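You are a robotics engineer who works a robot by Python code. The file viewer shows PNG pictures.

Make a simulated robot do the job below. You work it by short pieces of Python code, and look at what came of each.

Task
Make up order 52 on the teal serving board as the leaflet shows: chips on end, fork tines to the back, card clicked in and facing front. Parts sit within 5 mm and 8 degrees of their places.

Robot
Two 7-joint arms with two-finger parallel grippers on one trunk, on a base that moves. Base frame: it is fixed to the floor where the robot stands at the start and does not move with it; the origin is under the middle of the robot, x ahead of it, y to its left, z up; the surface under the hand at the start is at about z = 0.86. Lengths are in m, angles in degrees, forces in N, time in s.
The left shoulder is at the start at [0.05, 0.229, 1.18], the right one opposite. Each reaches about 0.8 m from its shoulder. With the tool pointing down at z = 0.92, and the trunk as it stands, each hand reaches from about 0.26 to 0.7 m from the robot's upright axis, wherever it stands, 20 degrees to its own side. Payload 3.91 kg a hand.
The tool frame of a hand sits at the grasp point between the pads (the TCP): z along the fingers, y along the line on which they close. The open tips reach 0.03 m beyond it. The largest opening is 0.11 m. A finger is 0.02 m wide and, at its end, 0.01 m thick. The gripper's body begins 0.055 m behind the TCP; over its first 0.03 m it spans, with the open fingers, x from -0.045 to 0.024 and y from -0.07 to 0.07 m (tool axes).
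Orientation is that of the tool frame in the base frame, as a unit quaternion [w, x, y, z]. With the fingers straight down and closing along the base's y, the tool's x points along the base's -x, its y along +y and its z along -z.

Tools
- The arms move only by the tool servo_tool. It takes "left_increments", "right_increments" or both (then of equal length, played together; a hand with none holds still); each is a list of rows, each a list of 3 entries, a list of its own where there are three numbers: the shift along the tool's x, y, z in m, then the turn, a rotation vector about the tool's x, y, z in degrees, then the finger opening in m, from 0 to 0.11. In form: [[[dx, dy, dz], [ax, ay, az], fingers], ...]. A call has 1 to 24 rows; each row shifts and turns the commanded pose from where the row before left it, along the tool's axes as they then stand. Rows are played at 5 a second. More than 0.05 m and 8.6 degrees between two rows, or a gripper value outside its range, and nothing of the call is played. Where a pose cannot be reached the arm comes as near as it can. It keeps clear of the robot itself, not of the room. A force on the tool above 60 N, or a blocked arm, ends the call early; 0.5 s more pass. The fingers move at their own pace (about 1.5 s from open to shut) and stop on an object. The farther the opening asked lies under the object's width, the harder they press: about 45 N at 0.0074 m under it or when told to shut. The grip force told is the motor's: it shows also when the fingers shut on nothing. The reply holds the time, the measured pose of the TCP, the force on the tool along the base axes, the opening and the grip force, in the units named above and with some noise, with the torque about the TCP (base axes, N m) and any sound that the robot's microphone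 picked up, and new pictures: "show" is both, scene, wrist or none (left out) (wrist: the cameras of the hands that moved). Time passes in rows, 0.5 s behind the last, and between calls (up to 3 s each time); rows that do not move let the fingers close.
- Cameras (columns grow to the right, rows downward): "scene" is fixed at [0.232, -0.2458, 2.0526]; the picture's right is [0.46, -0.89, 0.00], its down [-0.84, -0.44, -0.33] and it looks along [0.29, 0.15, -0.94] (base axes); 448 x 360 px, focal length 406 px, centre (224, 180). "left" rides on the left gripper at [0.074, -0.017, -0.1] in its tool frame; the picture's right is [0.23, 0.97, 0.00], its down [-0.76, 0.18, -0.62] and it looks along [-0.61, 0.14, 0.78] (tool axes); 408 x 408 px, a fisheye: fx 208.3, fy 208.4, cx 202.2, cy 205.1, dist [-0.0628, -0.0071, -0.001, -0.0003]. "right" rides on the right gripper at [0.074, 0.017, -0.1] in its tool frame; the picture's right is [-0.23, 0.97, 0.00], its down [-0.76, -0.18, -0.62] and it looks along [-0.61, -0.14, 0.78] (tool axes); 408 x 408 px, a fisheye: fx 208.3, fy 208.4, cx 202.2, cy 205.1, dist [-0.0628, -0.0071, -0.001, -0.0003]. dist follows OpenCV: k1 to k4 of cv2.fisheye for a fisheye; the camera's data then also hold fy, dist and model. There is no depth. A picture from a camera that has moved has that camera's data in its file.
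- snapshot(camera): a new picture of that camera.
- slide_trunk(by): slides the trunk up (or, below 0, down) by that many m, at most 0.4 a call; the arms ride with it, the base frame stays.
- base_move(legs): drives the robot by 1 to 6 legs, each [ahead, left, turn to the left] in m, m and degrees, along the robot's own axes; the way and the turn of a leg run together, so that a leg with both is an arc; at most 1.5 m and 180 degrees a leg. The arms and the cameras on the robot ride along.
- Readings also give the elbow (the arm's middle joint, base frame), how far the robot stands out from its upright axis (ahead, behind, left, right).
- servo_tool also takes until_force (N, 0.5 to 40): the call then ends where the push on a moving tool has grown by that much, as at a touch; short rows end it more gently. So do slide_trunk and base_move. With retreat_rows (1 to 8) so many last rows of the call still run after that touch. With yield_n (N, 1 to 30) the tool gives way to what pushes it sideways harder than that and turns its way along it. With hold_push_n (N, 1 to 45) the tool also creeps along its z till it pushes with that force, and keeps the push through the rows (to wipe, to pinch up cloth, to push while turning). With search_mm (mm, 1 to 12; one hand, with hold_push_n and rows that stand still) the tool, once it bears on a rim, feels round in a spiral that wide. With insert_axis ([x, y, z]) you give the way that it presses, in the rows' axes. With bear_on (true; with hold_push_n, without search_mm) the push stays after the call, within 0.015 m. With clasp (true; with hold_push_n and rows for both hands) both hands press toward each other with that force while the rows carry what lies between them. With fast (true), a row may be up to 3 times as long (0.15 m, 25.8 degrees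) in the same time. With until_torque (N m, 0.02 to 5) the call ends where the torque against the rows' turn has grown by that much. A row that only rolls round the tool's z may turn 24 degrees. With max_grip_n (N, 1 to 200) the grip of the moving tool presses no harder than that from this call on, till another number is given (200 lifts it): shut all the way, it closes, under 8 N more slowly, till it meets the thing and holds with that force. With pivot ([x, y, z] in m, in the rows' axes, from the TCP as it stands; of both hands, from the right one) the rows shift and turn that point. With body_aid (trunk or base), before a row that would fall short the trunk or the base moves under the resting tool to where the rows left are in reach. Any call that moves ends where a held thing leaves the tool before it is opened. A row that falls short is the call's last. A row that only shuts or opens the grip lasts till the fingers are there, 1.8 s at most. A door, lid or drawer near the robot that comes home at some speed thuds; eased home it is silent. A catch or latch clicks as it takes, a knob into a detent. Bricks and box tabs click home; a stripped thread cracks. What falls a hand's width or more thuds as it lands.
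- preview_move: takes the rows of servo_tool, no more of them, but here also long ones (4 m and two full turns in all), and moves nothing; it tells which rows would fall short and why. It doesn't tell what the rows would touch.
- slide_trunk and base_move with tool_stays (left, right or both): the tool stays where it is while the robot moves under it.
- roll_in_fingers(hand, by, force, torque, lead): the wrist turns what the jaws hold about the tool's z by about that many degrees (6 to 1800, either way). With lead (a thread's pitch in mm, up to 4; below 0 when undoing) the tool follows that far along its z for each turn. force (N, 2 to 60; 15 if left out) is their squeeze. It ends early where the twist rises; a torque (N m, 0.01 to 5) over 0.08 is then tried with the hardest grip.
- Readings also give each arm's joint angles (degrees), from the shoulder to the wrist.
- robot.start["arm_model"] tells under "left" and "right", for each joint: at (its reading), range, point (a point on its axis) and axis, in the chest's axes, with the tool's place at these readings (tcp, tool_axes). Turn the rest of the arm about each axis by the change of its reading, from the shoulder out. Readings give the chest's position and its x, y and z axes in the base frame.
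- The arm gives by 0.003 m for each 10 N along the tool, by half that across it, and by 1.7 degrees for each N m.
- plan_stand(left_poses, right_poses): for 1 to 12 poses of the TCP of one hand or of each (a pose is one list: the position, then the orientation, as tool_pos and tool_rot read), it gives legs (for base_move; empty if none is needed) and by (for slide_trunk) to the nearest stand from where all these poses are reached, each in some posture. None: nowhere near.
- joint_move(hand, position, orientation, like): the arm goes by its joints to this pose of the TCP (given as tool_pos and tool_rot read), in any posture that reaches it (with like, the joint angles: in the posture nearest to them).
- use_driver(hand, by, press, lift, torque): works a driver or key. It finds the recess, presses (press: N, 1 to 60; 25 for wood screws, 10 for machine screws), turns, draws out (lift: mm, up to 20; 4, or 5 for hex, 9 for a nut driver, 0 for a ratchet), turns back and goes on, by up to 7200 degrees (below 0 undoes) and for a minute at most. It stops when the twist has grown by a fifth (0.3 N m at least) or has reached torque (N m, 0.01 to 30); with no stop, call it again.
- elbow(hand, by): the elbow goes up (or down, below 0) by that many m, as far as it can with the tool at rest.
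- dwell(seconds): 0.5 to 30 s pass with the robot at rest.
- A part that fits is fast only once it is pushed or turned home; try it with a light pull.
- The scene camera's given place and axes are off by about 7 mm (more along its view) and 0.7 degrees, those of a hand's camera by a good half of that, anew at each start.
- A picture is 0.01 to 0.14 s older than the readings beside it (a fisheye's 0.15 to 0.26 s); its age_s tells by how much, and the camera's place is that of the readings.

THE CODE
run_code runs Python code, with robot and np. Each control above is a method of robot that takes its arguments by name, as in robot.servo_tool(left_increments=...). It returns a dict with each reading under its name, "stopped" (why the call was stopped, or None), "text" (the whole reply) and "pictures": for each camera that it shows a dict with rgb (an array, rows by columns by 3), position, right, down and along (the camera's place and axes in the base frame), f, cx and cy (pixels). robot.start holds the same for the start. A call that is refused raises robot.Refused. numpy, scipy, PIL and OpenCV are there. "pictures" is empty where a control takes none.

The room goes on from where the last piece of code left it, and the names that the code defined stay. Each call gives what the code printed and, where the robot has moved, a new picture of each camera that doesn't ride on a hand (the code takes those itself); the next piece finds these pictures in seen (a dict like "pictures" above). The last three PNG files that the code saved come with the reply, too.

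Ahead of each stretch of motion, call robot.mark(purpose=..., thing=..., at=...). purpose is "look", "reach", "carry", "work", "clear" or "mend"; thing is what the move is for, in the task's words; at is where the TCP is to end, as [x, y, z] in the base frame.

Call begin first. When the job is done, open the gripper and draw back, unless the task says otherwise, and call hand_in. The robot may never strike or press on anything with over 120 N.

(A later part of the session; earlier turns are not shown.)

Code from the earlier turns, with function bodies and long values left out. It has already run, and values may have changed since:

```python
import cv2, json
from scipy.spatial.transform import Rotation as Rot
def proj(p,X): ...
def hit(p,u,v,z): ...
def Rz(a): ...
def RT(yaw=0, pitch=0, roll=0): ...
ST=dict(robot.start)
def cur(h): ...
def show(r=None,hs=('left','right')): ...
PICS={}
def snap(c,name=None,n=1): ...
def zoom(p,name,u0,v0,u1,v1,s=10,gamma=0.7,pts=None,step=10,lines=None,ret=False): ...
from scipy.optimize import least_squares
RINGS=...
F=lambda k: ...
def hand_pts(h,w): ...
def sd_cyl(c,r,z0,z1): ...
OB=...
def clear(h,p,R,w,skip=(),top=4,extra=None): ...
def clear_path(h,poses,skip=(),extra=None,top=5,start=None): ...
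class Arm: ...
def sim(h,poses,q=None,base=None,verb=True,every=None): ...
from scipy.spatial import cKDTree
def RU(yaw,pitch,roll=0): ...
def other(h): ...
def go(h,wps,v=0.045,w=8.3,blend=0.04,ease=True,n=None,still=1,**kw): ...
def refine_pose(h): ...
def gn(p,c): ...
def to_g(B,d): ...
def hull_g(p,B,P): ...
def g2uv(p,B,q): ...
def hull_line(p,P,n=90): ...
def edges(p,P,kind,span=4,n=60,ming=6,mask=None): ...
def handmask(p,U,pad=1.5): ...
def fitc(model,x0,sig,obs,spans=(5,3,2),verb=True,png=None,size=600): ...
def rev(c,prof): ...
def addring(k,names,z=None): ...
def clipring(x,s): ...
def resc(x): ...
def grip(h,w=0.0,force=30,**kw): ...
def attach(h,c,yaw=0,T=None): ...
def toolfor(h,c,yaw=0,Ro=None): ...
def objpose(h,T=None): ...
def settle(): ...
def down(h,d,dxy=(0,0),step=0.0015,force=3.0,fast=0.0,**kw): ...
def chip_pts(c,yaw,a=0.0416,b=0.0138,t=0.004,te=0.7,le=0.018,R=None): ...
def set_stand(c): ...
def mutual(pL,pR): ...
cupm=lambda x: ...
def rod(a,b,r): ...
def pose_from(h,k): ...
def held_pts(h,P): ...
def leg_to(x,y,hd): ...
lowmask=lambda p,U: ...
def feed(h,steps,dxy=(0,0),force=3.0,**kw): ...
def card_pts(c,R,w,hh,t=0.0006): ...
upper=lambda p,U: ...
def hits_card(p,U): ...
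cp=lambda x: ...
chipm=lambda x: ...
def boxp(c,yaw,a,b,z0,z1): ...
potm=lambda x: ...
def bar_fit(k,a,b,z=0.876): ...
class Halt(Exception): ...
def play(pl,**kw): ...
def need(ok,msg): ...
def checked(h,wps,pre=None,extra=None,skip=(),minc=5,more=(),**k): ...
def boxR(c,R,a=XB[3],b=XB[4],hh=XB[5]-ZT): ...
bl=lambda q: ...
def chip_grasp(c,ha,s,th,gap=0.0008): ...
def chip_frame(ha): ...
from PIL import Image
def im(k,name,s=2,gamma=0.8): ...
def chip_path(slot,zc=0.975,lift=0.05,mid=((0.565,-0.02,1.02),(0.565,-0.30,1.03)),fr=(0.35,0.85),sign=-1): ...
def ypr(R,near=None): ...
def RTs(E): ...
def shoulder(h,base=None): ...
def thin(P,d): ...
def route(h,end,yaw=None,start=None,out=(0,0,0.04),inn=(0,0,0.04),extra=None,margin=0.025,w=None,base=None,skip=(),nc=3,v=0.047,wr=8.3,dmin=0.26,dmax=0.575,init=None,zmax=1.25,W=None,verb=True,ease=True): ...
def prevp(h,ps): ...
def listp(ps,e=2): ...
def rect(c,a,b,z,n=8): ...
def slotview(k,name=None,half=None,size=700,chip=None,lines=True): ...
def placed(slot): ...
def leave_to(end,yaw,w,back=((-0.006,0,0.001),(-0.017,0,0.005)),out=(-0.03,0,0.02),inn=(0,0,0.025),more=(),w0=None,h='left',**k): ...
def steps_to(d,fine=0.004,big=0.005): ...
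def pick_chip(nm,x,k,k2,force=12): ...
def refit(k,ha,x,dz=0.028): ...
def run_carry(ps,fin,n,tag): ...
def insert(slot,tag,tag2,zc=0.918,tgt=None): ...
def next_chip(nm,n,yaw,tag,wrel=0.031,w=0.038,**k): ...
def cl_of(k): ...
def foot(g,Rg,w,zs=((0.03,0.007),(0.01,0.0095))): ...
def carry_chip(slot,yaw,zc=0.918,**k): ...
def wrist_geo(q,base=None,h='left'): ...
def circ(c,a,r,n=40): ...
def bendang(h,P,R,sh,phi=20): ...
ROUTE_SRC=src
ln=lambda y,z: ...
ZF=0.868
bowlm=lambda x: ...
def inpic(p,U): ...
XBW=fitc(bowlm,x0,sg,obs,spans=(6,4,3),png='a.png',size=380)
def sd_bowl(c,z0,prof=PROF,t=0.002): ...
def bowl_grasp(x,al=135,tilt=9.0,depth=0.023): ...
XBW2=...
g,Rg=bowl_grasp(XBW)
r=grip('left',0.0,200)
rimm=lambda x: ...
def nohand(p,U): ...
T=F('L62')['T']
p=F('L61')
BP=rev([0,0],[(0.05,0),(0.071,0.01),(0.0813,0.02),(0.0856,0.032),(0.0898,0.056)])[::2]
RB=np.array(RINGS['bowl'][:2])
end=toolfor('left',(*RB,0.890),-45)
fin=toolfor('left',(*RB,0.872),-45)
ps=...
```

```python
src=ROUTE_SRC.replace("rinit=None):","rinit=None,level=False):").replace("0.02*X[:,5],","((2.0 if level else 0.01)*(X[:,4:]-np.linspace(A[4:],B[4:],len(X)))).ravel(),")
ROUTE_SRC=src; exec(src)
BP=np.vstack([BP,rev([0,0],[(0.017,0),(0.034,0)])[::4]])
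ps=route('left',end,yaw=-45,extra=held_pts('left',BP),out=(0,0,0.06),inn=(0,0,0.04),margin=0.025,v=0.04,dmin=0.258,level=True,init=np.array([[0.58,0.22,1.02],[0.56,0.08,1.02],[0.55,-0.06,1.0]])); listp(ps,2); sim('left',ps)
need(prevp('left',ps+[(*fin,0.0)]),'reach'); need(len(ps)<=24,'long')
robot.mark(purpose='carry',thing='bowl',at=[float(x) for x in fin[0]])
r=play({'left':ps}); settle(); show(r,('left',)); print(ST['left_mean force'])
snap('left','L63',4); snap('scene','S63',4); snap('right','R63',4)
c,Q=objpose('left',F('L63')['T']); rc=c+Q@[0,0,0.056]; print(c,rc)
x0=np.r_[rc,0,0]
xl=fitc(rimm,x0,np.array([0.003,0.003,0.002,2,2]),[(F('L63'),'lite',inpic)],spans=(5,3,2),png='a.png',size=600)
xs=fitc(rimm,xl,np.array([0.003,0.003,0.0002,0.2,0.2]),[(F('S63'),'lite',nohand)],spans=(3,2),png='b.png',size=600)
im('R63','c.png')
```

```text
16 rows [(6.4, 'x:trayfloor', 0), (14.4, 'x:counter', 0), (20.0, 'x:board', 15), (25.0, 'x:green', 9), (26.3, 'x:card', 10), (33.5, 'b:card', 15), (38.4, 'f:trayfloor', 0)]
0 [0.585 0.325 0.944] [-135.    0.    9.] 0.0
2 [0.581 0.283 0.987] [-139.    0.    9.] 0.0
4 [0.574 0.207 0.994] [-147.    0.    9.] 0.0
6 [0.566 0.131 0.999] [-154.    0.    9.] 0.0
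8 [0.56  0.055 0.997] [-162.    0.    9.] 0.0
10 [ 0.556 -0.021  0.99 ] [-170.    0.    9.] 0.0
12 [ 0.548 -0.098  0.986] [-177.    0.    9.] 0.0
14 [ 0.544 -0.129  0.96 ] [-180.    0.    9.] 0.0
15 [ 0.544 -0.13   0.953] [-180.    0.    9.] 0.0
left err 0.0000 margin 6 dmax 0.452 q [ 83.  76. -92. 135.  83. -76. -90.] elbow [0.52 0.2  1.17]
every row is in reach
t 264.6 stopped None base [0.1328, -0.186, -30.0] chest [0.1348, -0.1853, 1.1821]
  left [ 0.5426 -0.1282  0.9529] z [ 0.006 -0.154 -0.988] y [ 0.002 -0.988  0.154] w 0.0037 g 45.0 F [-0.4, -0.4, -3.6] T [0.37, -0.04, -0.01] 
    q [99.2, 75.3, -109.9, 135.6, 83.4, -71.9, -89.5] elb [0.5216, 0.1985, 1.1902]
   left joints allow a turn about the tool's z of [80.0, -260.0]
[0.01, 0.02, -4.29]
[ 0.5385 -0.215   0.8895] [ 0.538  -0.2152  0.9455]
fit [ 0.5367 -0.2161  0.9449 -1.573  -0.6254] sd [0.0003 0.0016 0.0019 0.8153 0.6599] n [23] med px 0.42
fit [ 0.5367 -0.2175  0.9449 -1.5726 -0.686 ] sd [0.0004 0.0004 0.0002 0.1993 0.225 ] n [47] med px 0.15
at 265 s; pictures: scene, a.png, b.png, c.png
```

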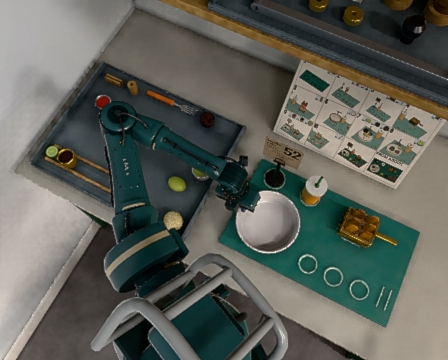

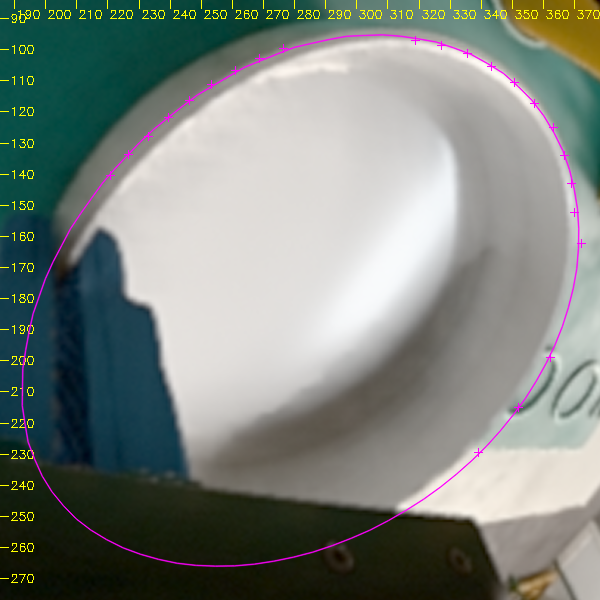

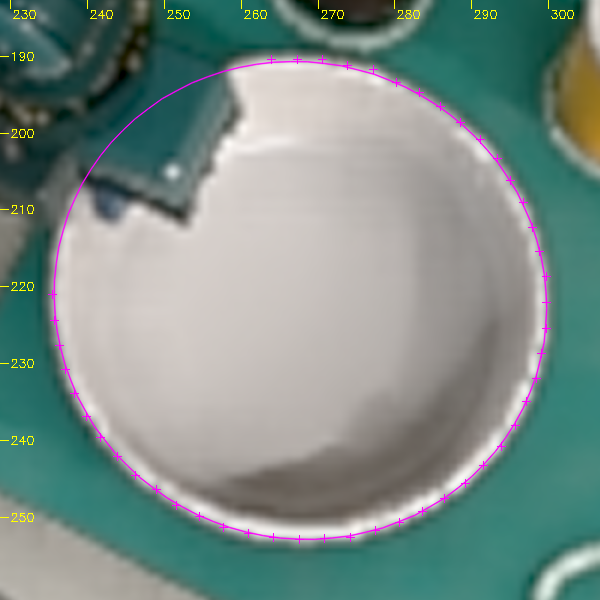

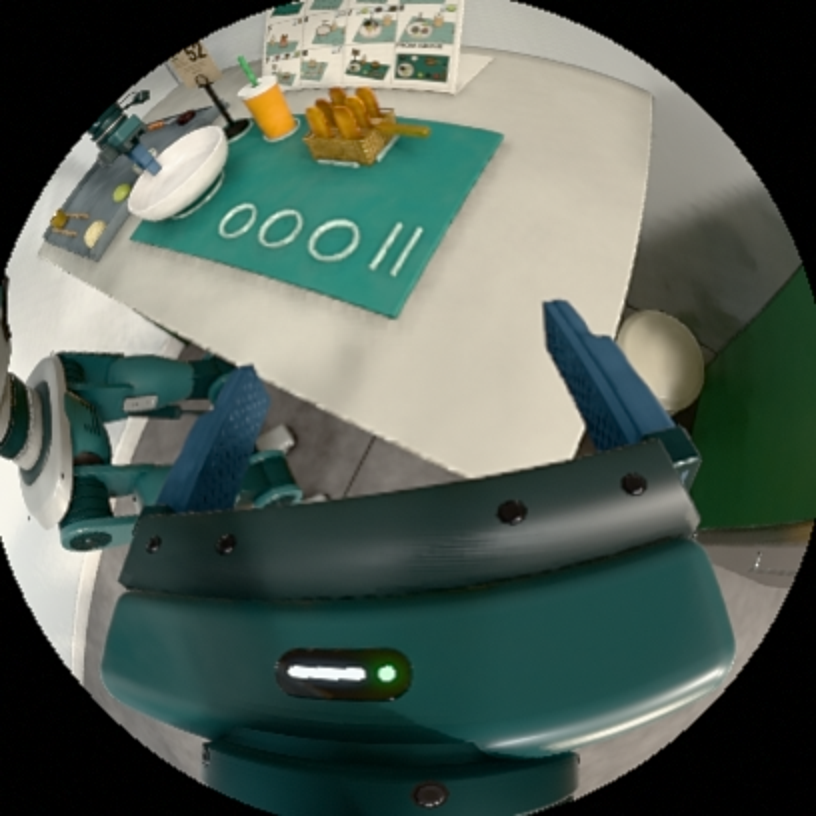

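```python
def teal_only(p,U):
    ok=nohand(p,U) if p['cam']=='scene' else inpic(p,U); return ok
bowl6=lambda x:rev([0,0],[(0.05,-0.056),(0.0712,-0.046),(0.0813,-0.036),(0.0856,-0.024),(0.0893,-0.004),(0.0898,-0.001),(0.0888,0)])@Rot.from_rotvec(np.radians([x[3],x[4],0])).as_matrix().T+x[:3]
xj=fitc(bowl6,np.r_[0.537,-0.2165,0.945,-0.5,-0.3],np.array([0.003,0.003,0.002,1.5,1.5]),[(F('L63'),'R',inpic),(F('S63'),'lite',nohand),(F('R63'),'R',inpic)],spans=(3,2,2),png='a.png',size=600)
n=Rot.from_rotvec(np.radians([xj[3],xj[4],0])).as_matrix()[:,2]; print('foot',xj[:3]-0.056*n)
p=F('R63'); an=np.linspace(0,2*np.pi,60)
zoom(p,'b.png',55,55,135,125,12,0.8,lines=[proj(p,np.c_[RB[0]+0.054*np.cos(an),RB[1]+0.054*np.sin(an),np.full(60,0.876)])]); zoom(p,'c.png',55,55,135,125,12,1.0)
```

```text
fit [ 0.5366 -0.2176  0.9459 -0.3597 -0.7225] sd [0.0002 0.0003 0.0003 0.3011 0.3889] n [15, 47, 60] med px 0.13
foot [ 0.5373 -0.218   0.8899]
at 265 s; pictures: a.png, b.png, c.png
```

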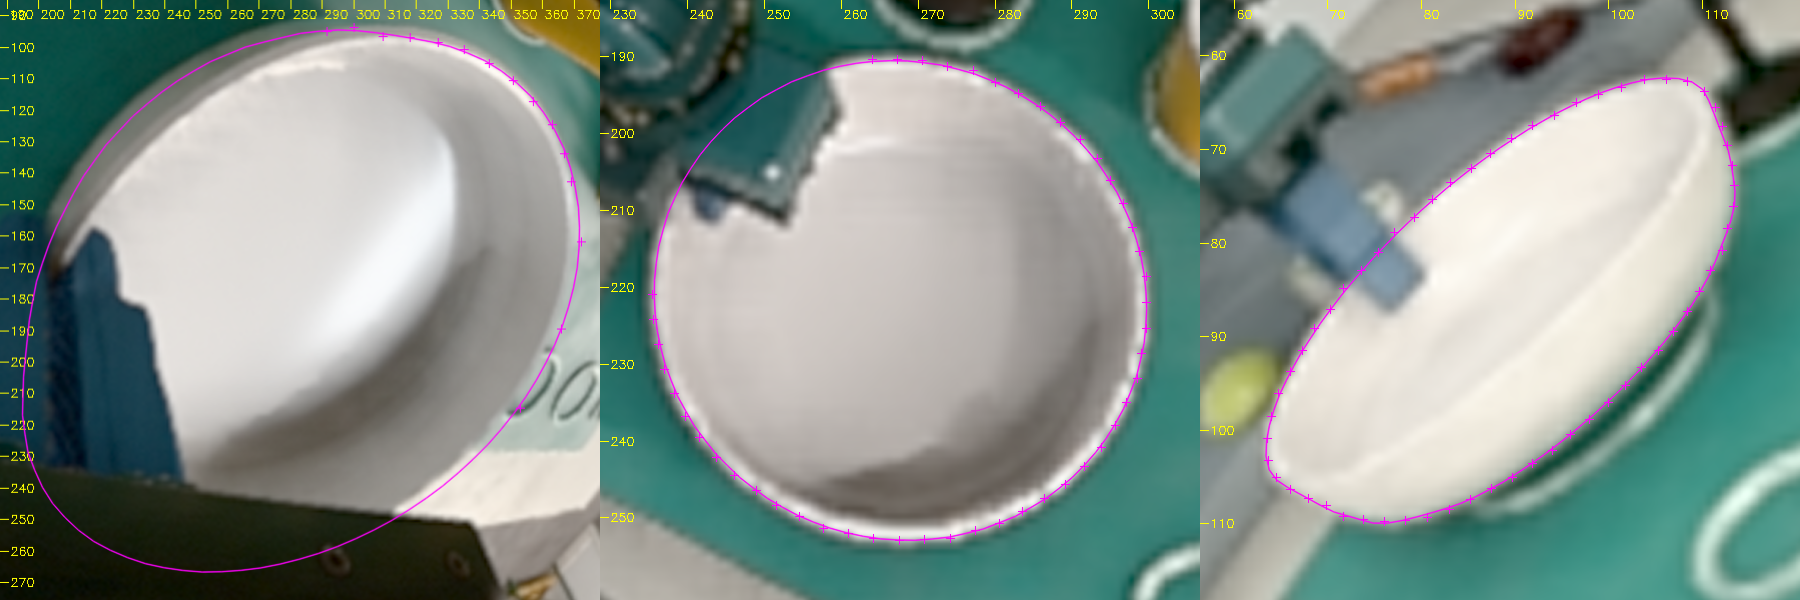

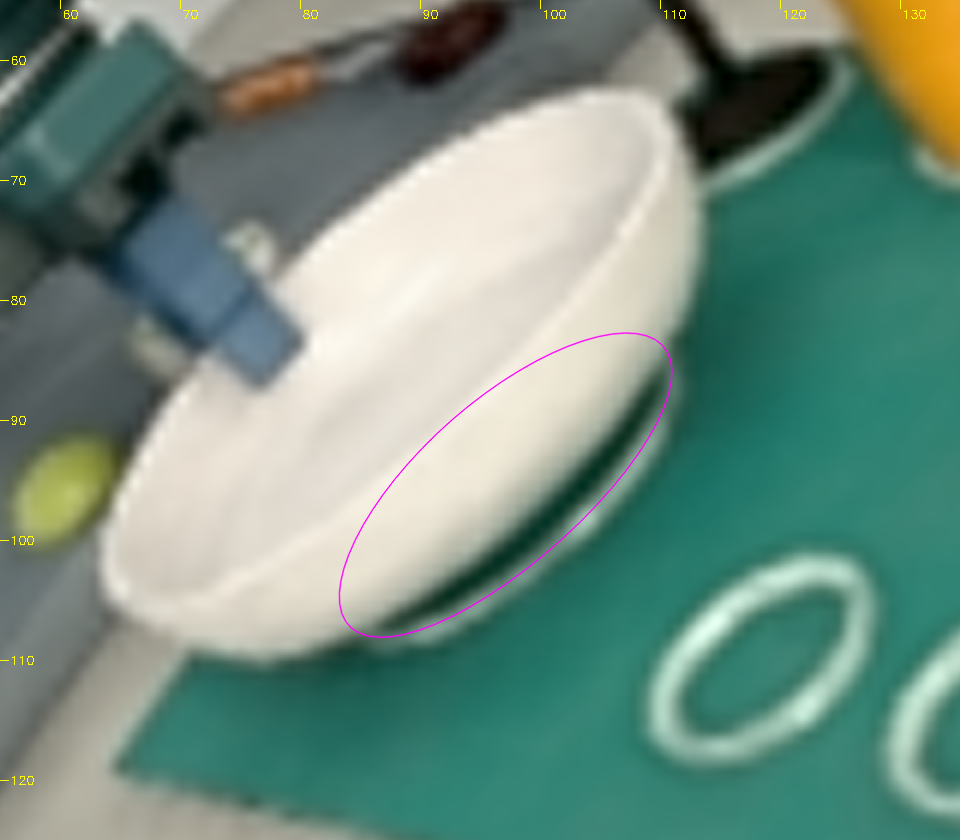

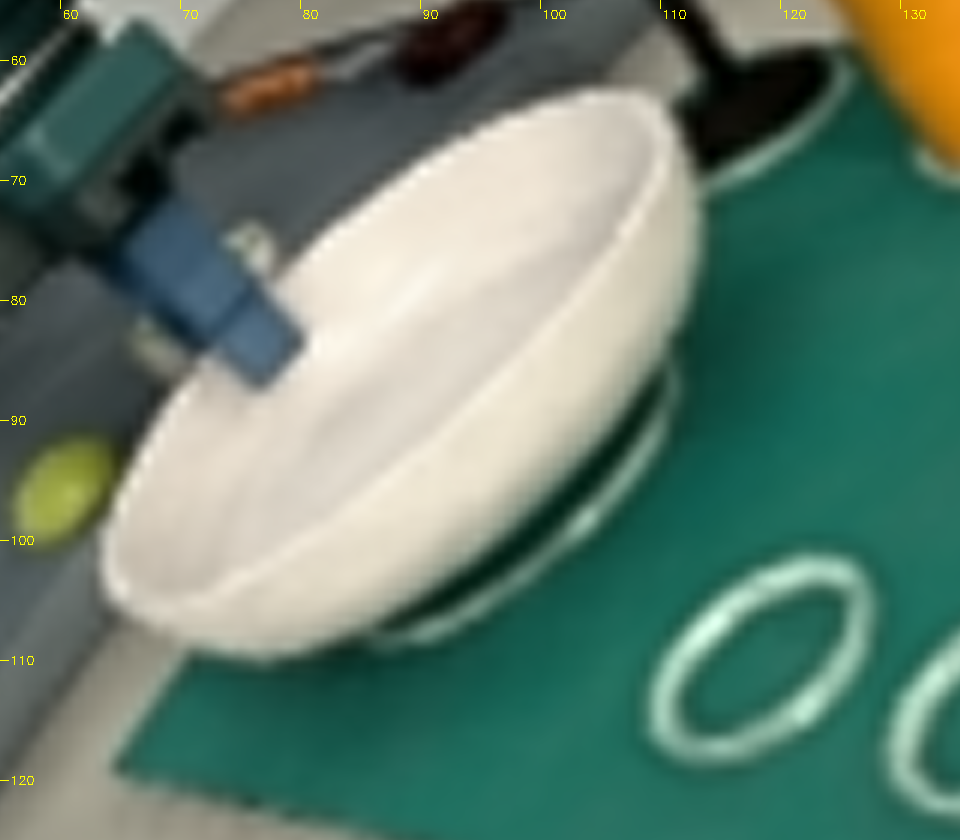

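```python
pose_from('left','L63'); z0=cur('left')[0][2]
r=feed('left',[3,4,4,2.5,1.5,1,1,1,1,1,1,1],dxy=(0.0014,0.0007),force=4.5); show(r,('left',)); print('sank',z0-cur('left')[0][2])
snap('left','L64',3); snap('scene','S64',3); snap('right','R64',3)
xj=fitc(bowl6,np.r_[RB,0.928,0,0],np.array([0.003,0.003,0.002,1.5,1.5]),[(F('L64'),'R',inpic),(F('S64'),'lite',nohand),(F('R64'),'R',inpic)],spans=(3,2,2),png='a.png',size=600)
n=Rot.from_rotvec(np.radians([xj[3],xj[4],0])).as_matrix()[:,2]; print('foot',xj[:3]-0.056*n)
```

```text
t 267.2 stopped stopped in row 11 (left hand): the force on the tool changed by as much as was asked; the commanded pose now lies on the row's line, as far along as the tool got base [0.1328, -0.186, -30.0] chest [0.1347, -0.1853, 1.1821]
  left [ 0.5445 -0.1288  0.9354] z [ 0.004 -0.159 -0.987] y [ 0.004 -0.987  0.159] w 0.0035 g 44.9 F [-0.2, 0.0, -2.2] T [0.24, 0.09, -0.01] 
    q [96.5, 75.2, -111.0, 134.7, 80.5, -69.2, -89.7] elb [0.5249, 0.1917, 1.1842]
   left joints allow a turn about the tool's z of [80.0, -260.0]
   stopped in row 11 (left hand) the force on the tool changed by as much as was asked; the commanded pose now lies on the row's line, as far along as the tool got
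sank 0.017241114144877834
fit [ 0.539  -0.2152  0.9282 -0.3125 -0.1442] sd [0.0002 0.0003 0.0003 0.2689 0.363 ] n [24, 46, 60] med px 0.26
foot [ 0.5391 -0.2155  0.8722]
at 267 s; pictures: scene, a.png
```

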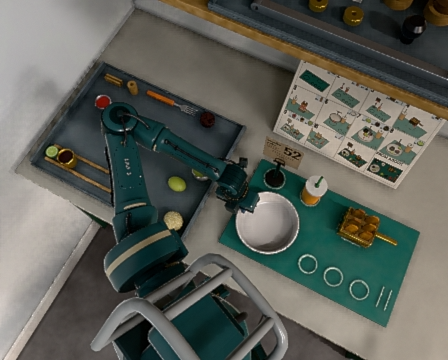

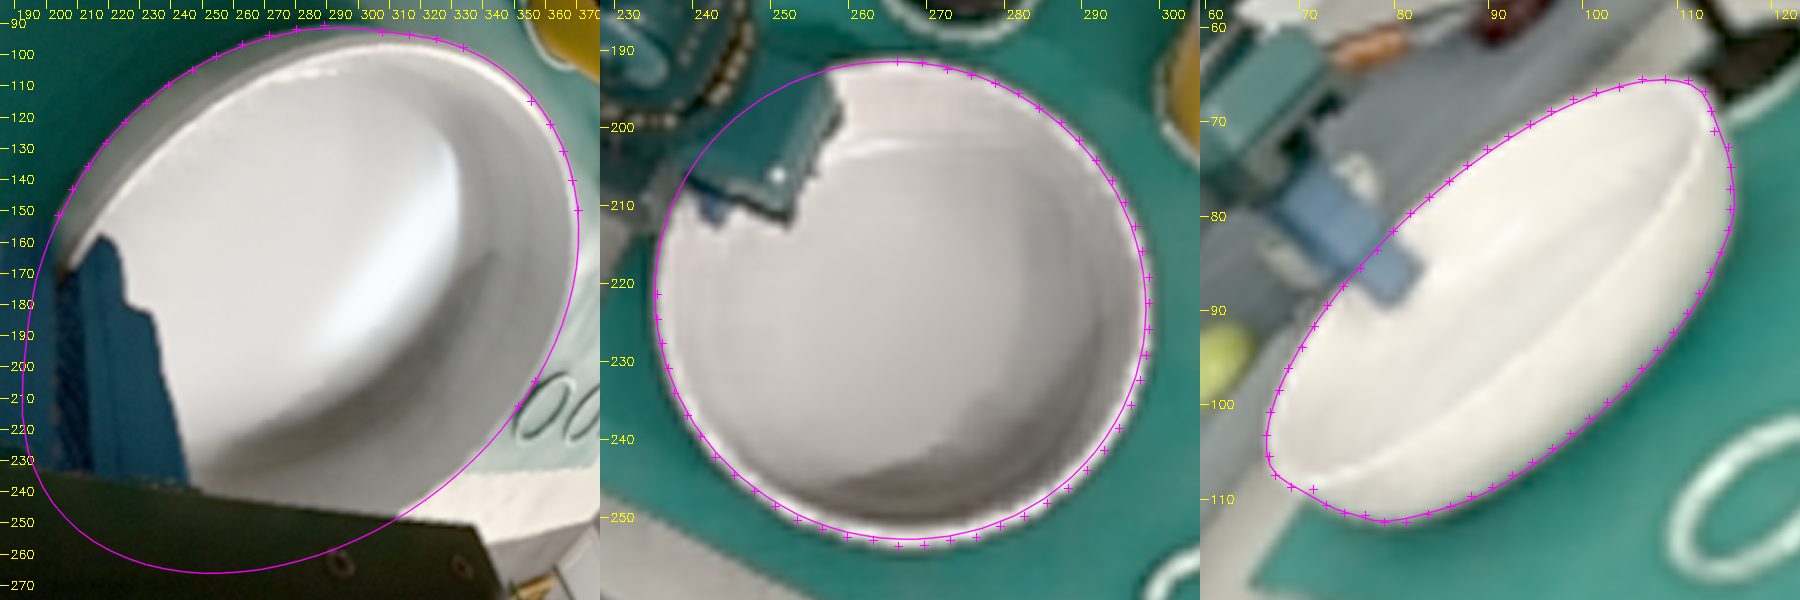

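```python
def crops(c,rad,keys,name,size=300,gamma=0.7,lines=None,ncol=6):
    ims=[]
    for k in keys:
        p=F(k); d=np.array(c)-p['position']; uv=proj(p,c)
        if not(5<uv[0]<p['rgb'].shape[1]-5 and 5<uv[1]<p['rgb'].shape[0]-5) or d@p['along']<0.01: continue
        if p['cam']!='scene' and (np.hypot(*(uv-[p['cx'],p['cy']]))>200 or handmask(p,uv[None])[0]): continue
        h=rad/np.linalg.norm(d)*p['f']+3
        a=cv2.resize(zoom(p,None,uv[0]-h,uv[1]-h,uv[0]+h,uv[1]+h,size/2/h,gamma,ret=True,step=0,lines=None if lines is None else [hull_line(p,P) for P in lines]),(size,size))
        cv2.putText(a,'%s el%.0f az%.0f d%.2f'%(k,np.degrees(np.arcsin(-d[2]/np.linalg.norm(d))),np.degrees(np.arctan2(d[1],d[0])),np.linalg.norm(d)),(3,size-6),0,0.5,(255,255,0),1); ims.append((np.linalg.norm(d),a))
    ims=[a for _,a in sorted(ims,key=lambda t:t[0])][:12]
    while len(ims)%ncol and len(ims)>ncol: ims.append(np.zeros_like(ims[0]))
    Image.fromarray(np.vstack([np.hstack(ims[i:i+ncol]) for i in range(0,len(ims),ncol)])).save(name)
keys=[k for k in PICS if k[0] in 'LR' and k[1:].isdigit()]
crops((0.534,0.084,0.88),0.045,keys,'a.png'); crops((0.427,0.034,0.88),0.045,keys,'b.png'); crops((0.770,0.104,0.878),0.04,keys,'c.png')
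```

```text
at 267 s; pictures: a.png, b.png, c.png
```

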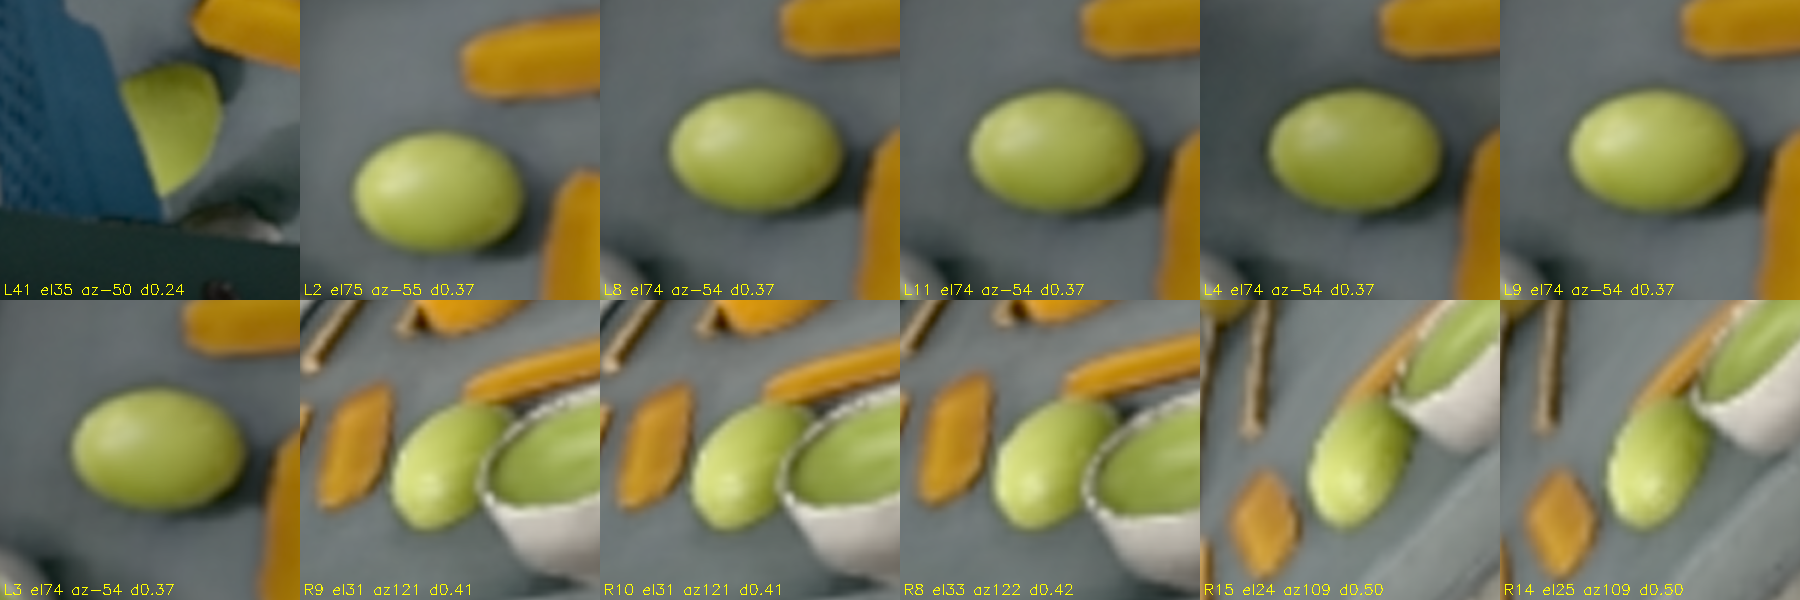

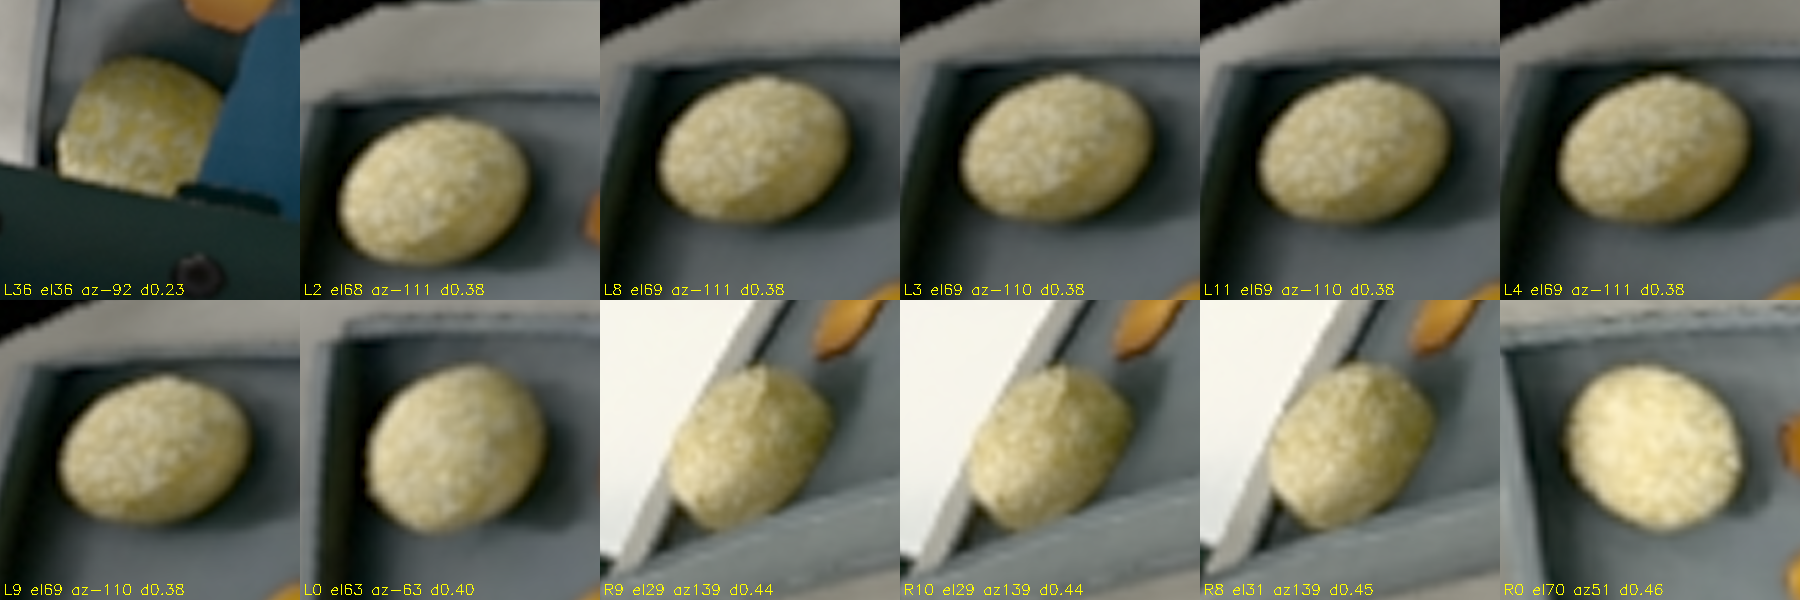

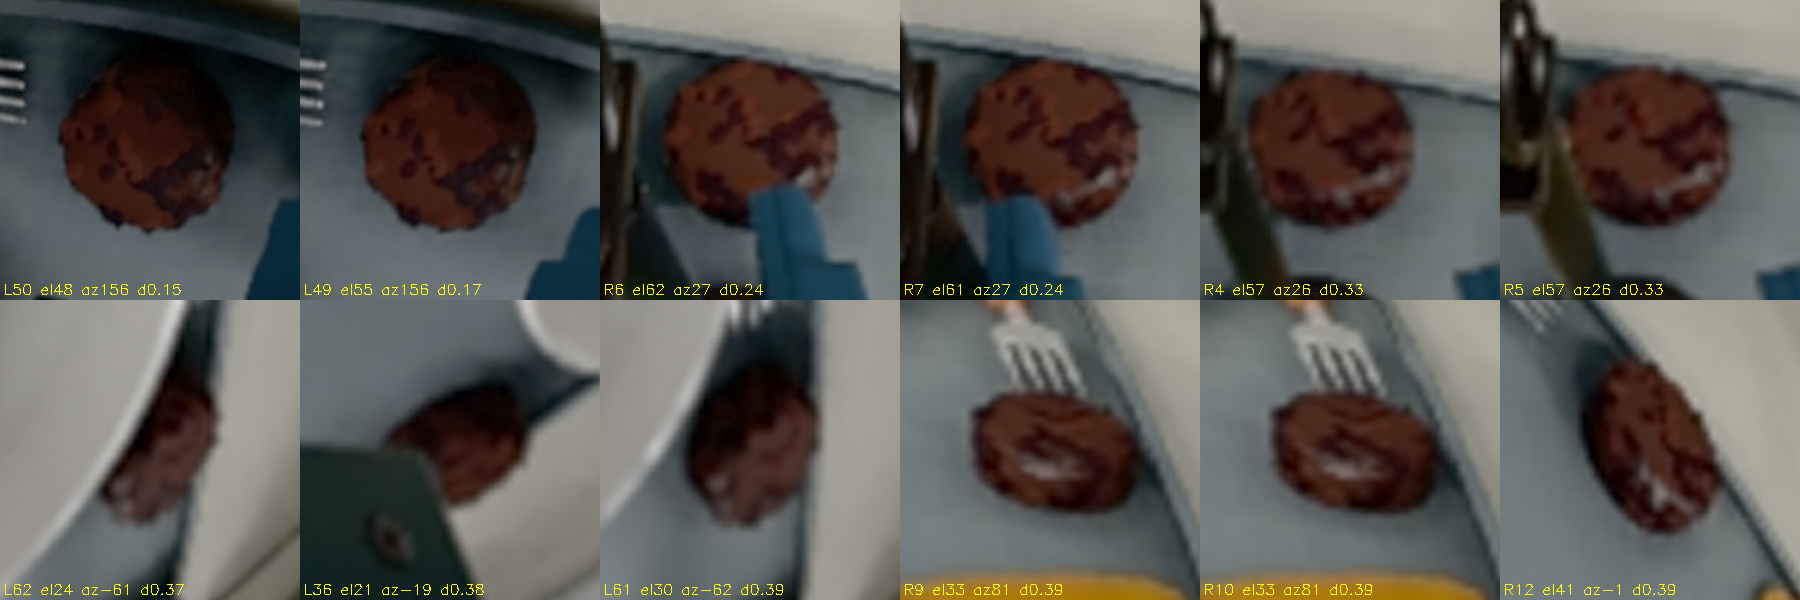

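```python
def blob(x):
    cx,cy,a,b,yaw,H,zw,s0,pw=x; P=[]
    for t in np.linspace(0,1,5)[:-1]: P.append((s0+(1-s0)*np.sin(t*np.pi/2),zw*(1-np.cos(t*np.pi/2))))
    for t in np.linspace(0,np.pi/2,8): P.append((max(np.cos(t),1e-3)**(2/pw),zw+(H-zw)*max(np.sin(t),1e-6)**(2/pw)))
    an=np.linspace(0,2*np.pi,36,endpoint=False)
    Q=np.vstack([np.c_[a*s*np.cos(an),b*s*np.sin(an),np.full(36,z)] for s,z in P]); return Q@Rz(yaw).T+[cx,cy,ZF]
sg=np.array([0.004,0.004,0.004,0.004,15,0.006,0.004,0.15,0.4])
XE=fitc(blob,[0.534,0.084,0.03,0.022,90,0.022,0.007,0.8,2.2],sg,[(F(k),'gr',inpic) for k in('L3','L41','L36','L45','L46','S61','R61','R0')],spans=(4,3,2),png='a.png',size=240)
XR=fitc(blob,[0.427,0.034,0.028,0.028,0,0.035,0.01,0.8,2.2],sg*[1,1,1,1,4,1,1,1,1],[(F(k),'or',inpic) for k in('L3','L0','L36','L41','R9','R0','S49','R55')],spans=(4,3,2),png='b.png',size=240)
XP=fitc(blob,[0.770,0.104,0.025,0.025,0,0.018,0.008,0.85,3],sg*[1,1,1,1,4,1,1,1,2],[(F(k),'dark',inpic) for k in('L49','L50','R6','R4','R9','R12','S61')],spans=(4,3,2),png='c.png',size=270)
```

```text
fit [ 0.5339  0.0849  0.0286  0.0207 87.238   0.0239  0.006   0.971   2.1293] sd [0.0001 0.0001 0.0002 0.0002 0.8764 0.0012 0.0015 0.0126 0.2634] n [60, 32, 21, 29, 20, 60, 60, 55] med px 0.21
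fit [ 0.4259  0.0354  0.0277  0.0291 -1.8948  0.0357  0.0058  0.9221  3.5517] sd [0.0001 0.0002 0.0002 0.0003 3.0622 0.0009 0.0022 0.0195 0.4685] n [60, 60, 25, 15, 60, 60, 60, 42] med px 0.19
fit [0.772  0.1051 0.0251 0.0251 8.3377 0.0213 0.017  0.9277 2.9588] sd [0.0002 0.0001 0.0003 0.0002 4.2072 0.0017 0.001  0.0137 0.7504] n [39, 30, 36, 26, 55, 54, 49] med px 0.29
at 267 s; pictures: a.png, b.png, c.png
```

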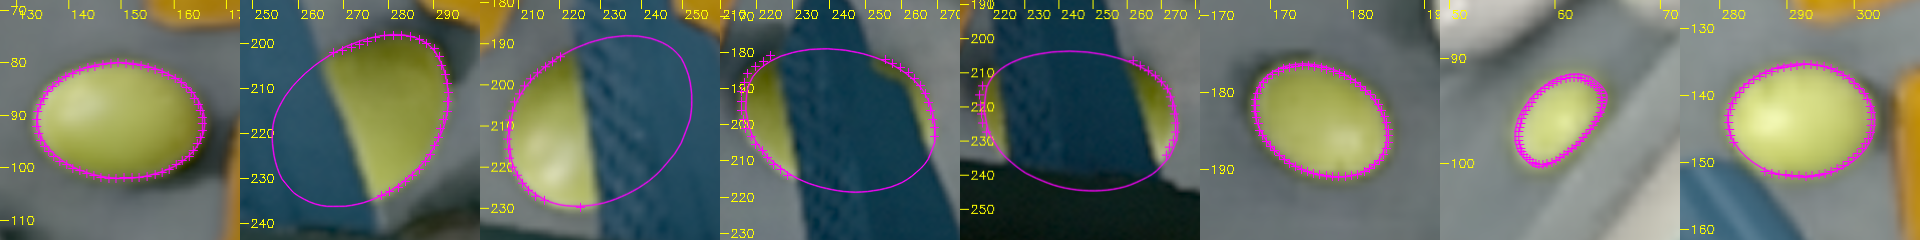

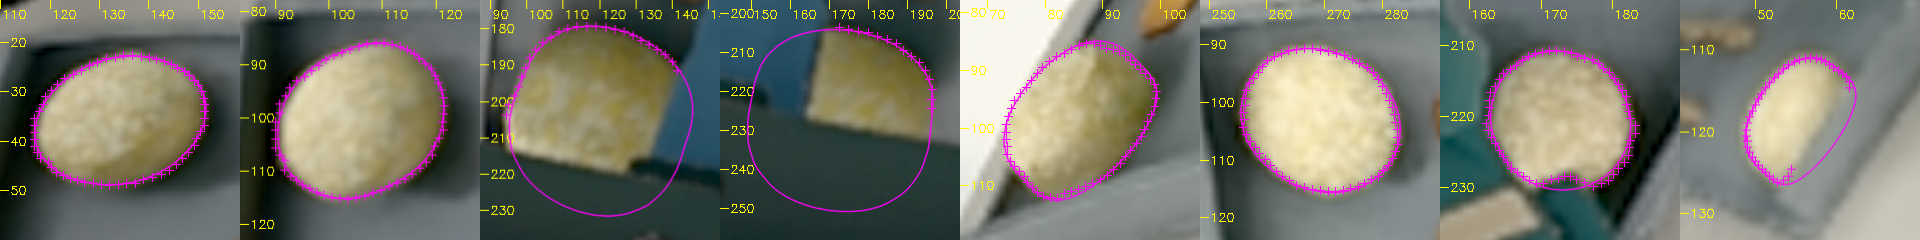

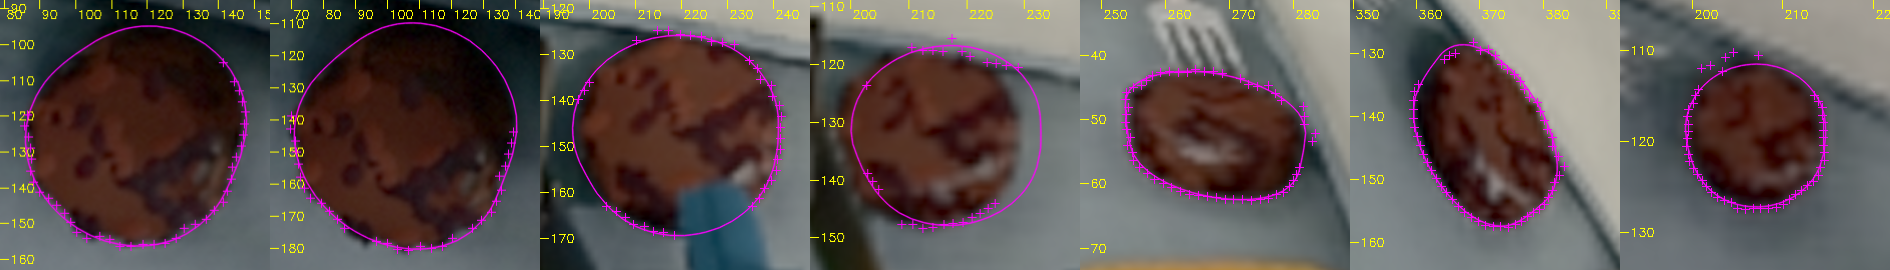

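```python
BC=np.array([0.5385,-0.2160]); ZBD=0.872
OB['bowl']=sd_bowl(BC,ZBD)
def sd_pts(P):
    from scipy.spatial import ConvexHull
    eq=ConvexHull(P).equations; eq=eq[np.unique(np.round(eq[:,:3]*3).astype(int),axis=0,return_index=True)[1]]; c=P.mean(0); r=np.linalg.norm(P-c,axis=1).max()
    return lambda X:np.maximum((X@eq[:,:3].T+eq[:,3]).max(1),np.linalg.norm(X-c,axis=1)-r)
OB['egg']=sd_pts(blob(XE)); OB['rice']=sd_cyl(XR[:2],0.029,0.866,0.904); OB['patty']=sd_cyl(XP[:2],0.0255,0.866,0.889)
Rg=RT(XE[4]-180,0); g=np.r_[XE[:2],ZF+0.004+0.03]; hov=(g+[0,0,0.04],Rg); print(clear('left',g,Rg,0.055))
pose_from('left','L64'); p0,R0=cur('left'); z=R0[:,2]
ps=leave_to(hov,87,0.055,back=(-0.008*z,-0.026*z),w0=0.02,out=-0.025*z,inn=(0,0,0.015),more=[(g,Rg,0.055)],margin=0.025); listp(ps,2); sim('left',ps)
ps[2]=(ps[2][0],ps[2][1],0.03)
print(clear_path('left',ps))
robot.mark(purpose='clear',thing='bowl',at=[float(x) for x in ps[1][0]])
r=grip('left',0.02,200); print(r.get('heard'))
robot.mark(purpose='reach',thing='green egg-shaped piece',at=[float(x) for x in g])
r=play({'left':ps}); settle(); show(r,('left',))
snap('left','L65',4); snap('right','R65',4); snap('scene','S65',4); im('L65','a.png')
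sgE=np.array([0.003,0.003,0.0003,0.0003,5,0.0008,0.001,0.01,0.1])
XE2=fitc(blob,XE,sgE,[(F('L65'),'gr',inpic)],spans=(5,3,2),png='b.png')
xj=fitc(bowl6,np.r_[RB,0.928,0,0],np.array([0.003,0.003,0.001,1,1]),[(F('S65'),'lite',nohand),(F('R65'),'R',inpic)],spans=(3,2,2),png='c.png',size=500)
```

```text
[(6.0, 'f:trayfloor'), (6.1, 'f:egg'), (14.0, 'f:counter'), (20.0, 'f:green')]
14 rows [(22.5, 'f:green', 11), (24.0, 'f:bowl', 1), (26.7, 'f:egg', 13), (37.1, 'b:card', 0), (46.0, 'f:trayfloor', 13), (46.3, 'f:trayR', 5), (54.0, 'f:counter', 13)]
every row is in reach
0 [ 0.544 -0.127  0.943] [-180.   -0.    9.] 0.02
2 [ 0.545 -0.117  0.974] [-178.   -0.    9.] 0.055
4 [ 0.551 -0.082  0.978] [-165.    1.    7.] 0.055
6 [ 0.555 -0.044  0.971] [-150.    2.    5.] 0.055
8 [ 0.555 -0.008  0.968] [-134.    2.    3.] 0.055
10 [0.549 0.028 0.966] [-118.    2.    2.] 0.055
12 [0.541 0.063 0.961] [-103.    1.    1.] 0.055
14 [0.535 0.083 0.95 ] [-94.   0.   0.] 0.055
15 [0.534 0.085 0.942] [-93.  -0.   0.] 0.055
left err 0.0000 margin 7 dmax 0.270 q [ 82. 117. -97. 136.  83. -78. -43.] elbow [0.33 0.3  1.2 ]
[(6.7, 'f:bowl', 0), (22.5, 'f:green', 13), (26.7, 'f:egg', 15), (34.7, 'b:card', 0), (35.0, 'f:board', 0)]
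None
t 272.1 stopped None base [0.1328, -0.186, -30.0] chest [0.1345, -0.1853, 1.1824]
  left [0.5331 0.0853 0.9421] z [ 0.001 -0.001 -1.   ] y [ 0.999 -0.048  0.001] w 0.0545 g 0.1 F [0.2, 0.7, -0.3] T [0.03, 0.02, 0.0] 
    q [99.5, 118.8, -108.4, 136.3, 79.5, -86.4, -44.3] elb [0.3191, 0.2979, 1.1557]
   left joints allow a turn about the tool's z of [130.0, -220.0]
fit [ 0.534   0.0847  0.0285  0.0209 87.7617  0.0238  0.0064  0.9719  2.1208] sd [0.0001 0.0003 0.0002 0.0002 0.8329 0.0008 0.001  0.0097 0.0928] n [60] med px 0.08
fit [ 0.5386 -0.217   0.9282 -0.3517 -0.4648] sd [0.0003 0.0004 0.0004 0.3738 0.4618] n [60, 60] med px 0.14
at 272 s; pictures: scene, a.png, b.png, c.png
```

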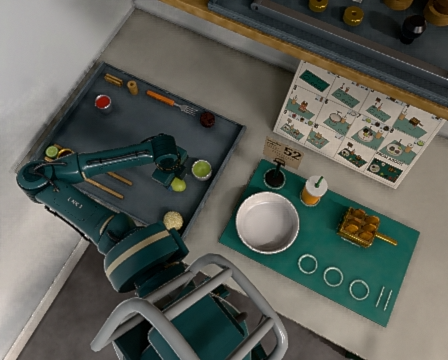

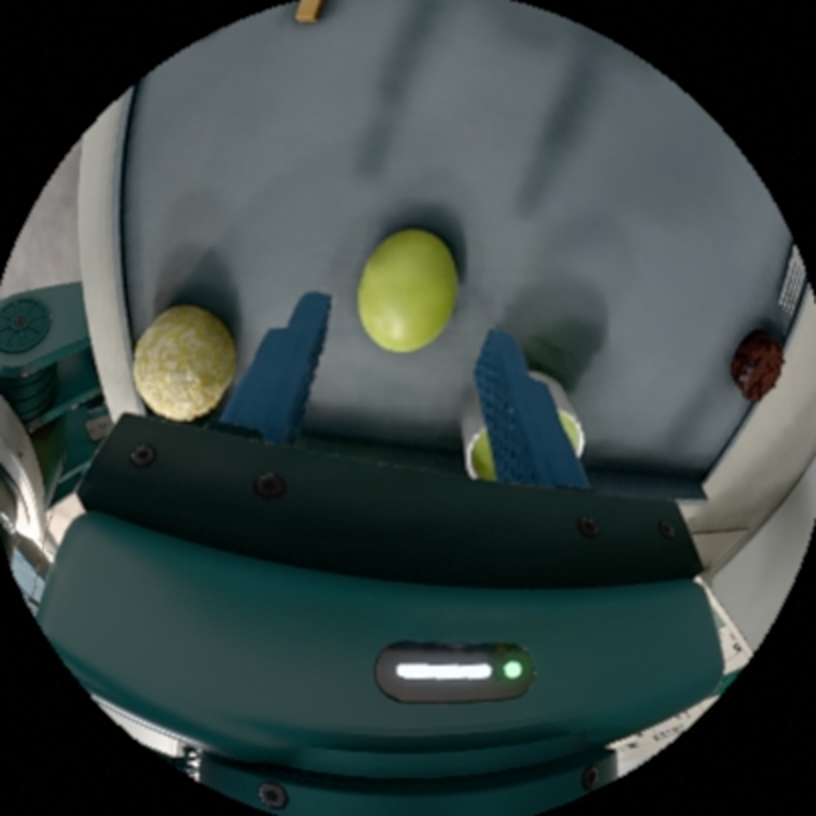

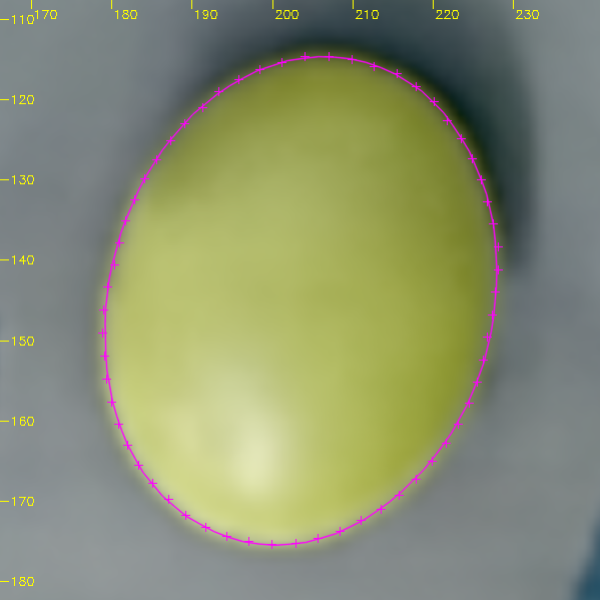

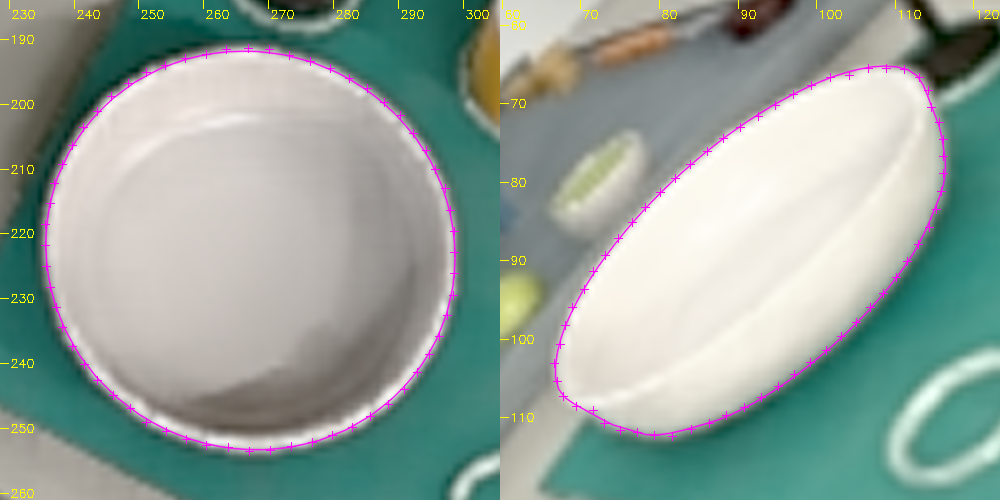

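```python
p=F('L45')
R1=np.array([(154,4),(158,18),(156.6,40),(150,62),(136,84),(116,102),(96,112),(76,116),(50,112),(36,102),(29,90)]); R2=np.array([(172,6),(173,30),(167,60),(154,86),(136,107),(112,123),(90,131),(66,133.6),(42,126),(28,112),(21,100)])
c45=fitc(rimm,np.r_[0.6487,0.2628,0.924,0,0],np.array([0.002,0.002,0.0003,0.1,0.1]),[(p,'lite',inpic)],spans=(3,2))
for Q in(R1,R2):
    f=lambda x:[np.linalg.norm(hit(p,u,v,x[1])[:2]-c45[:2])-x[0] for u,v in Q]
    s=least_squares(f,[0.06,0.877]); print(s.x,s.x[1]-ZF,np.abs(s.fun).max())
```

```text
fit [ 0.6492  0.263   0.924  -0.0066  0.0109] sd [0.0002 0.0001 0.0002 0.0972 0.0952] n [25] med px 0.19
[0.0649 0.8821] 0.014141654969869633 0.0021491594401260444
[0.0766 0.8886] 0.020616072477638303 0.001177882413143344
at 272 s; pictures: none, as the robot has not moved
```

```python
PROF=np.array([[0,0.010],[0.064,0.010],[0.077,0.019],[0.0838,0.033],[0.0878,0.0545]]); BC=np.array([0.5387,-0.2168]); OB['bowl']=sd_bowl(BC,ZBD,PROF)
XE=XE2; pose_from('left','L65'); Rg=RT(XE[4]-180,0); g=np.r_[XE[:2],0.9015]
r=go('left',[(g,Rg,0.055)],v=0.016,still=0); print(cur('left')[0],ST['left_wrist_force'])
r=grip('left',0.0,12); settle(); show(None,('left',)); print(ST['left_mean force'])
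snap('left','L66',4)
blobz=lambda x:blob(x[:9])+[0,0,x[9]]
xe=fitc(blobz,np.r_[XE,0],np.r_[0.003,0.003,0.0001,0.0001,5,0.0002,0.0002,0.005,0.02,0.0007],[(F('L66'),'gr',inpic)],spans=(5,3,2),png='b.png'); im('L66','a.png'); print(F('L66')['T'][0])
```

```text
[0.534  0.0858 0.9005] [0.0, 0.7, 0.7]
t 275.3 stopped None base [0.1328, -0.186, -30.0] chest [0.1339, -0.1848, 1.1805]
  left [0.534  0.0859 0.9003] z [-0.001 -0.001 -1.   ] y [ 0.999 -0.041 -0.001] w 0.0382 g 8.9 F [-0.1, 0.3, -0.7] T [0.01, 0.01, 0.01] 
    q [97.1, 116.7, -115.9, 134.0, 73.9, -78.4, -42.7] elb [0.3334, 0.2953, 1.1556]
[0.11, 0.28, -0.04]
fit [ 0.5333  0.0859  0.0285  0.02   87.9284  0.0238  0.0064  0.9712  2.1181 -0.0006] sd [0.0002 0.0004 0.0001 0.0003 0.7671 0.0002 0.0002 0.0051 0.0205 0.0008] n [42] med px 0.17
[0.5338 0.0858 0.9007]
at 275 s; pictures: scene, b.png, a.png
```

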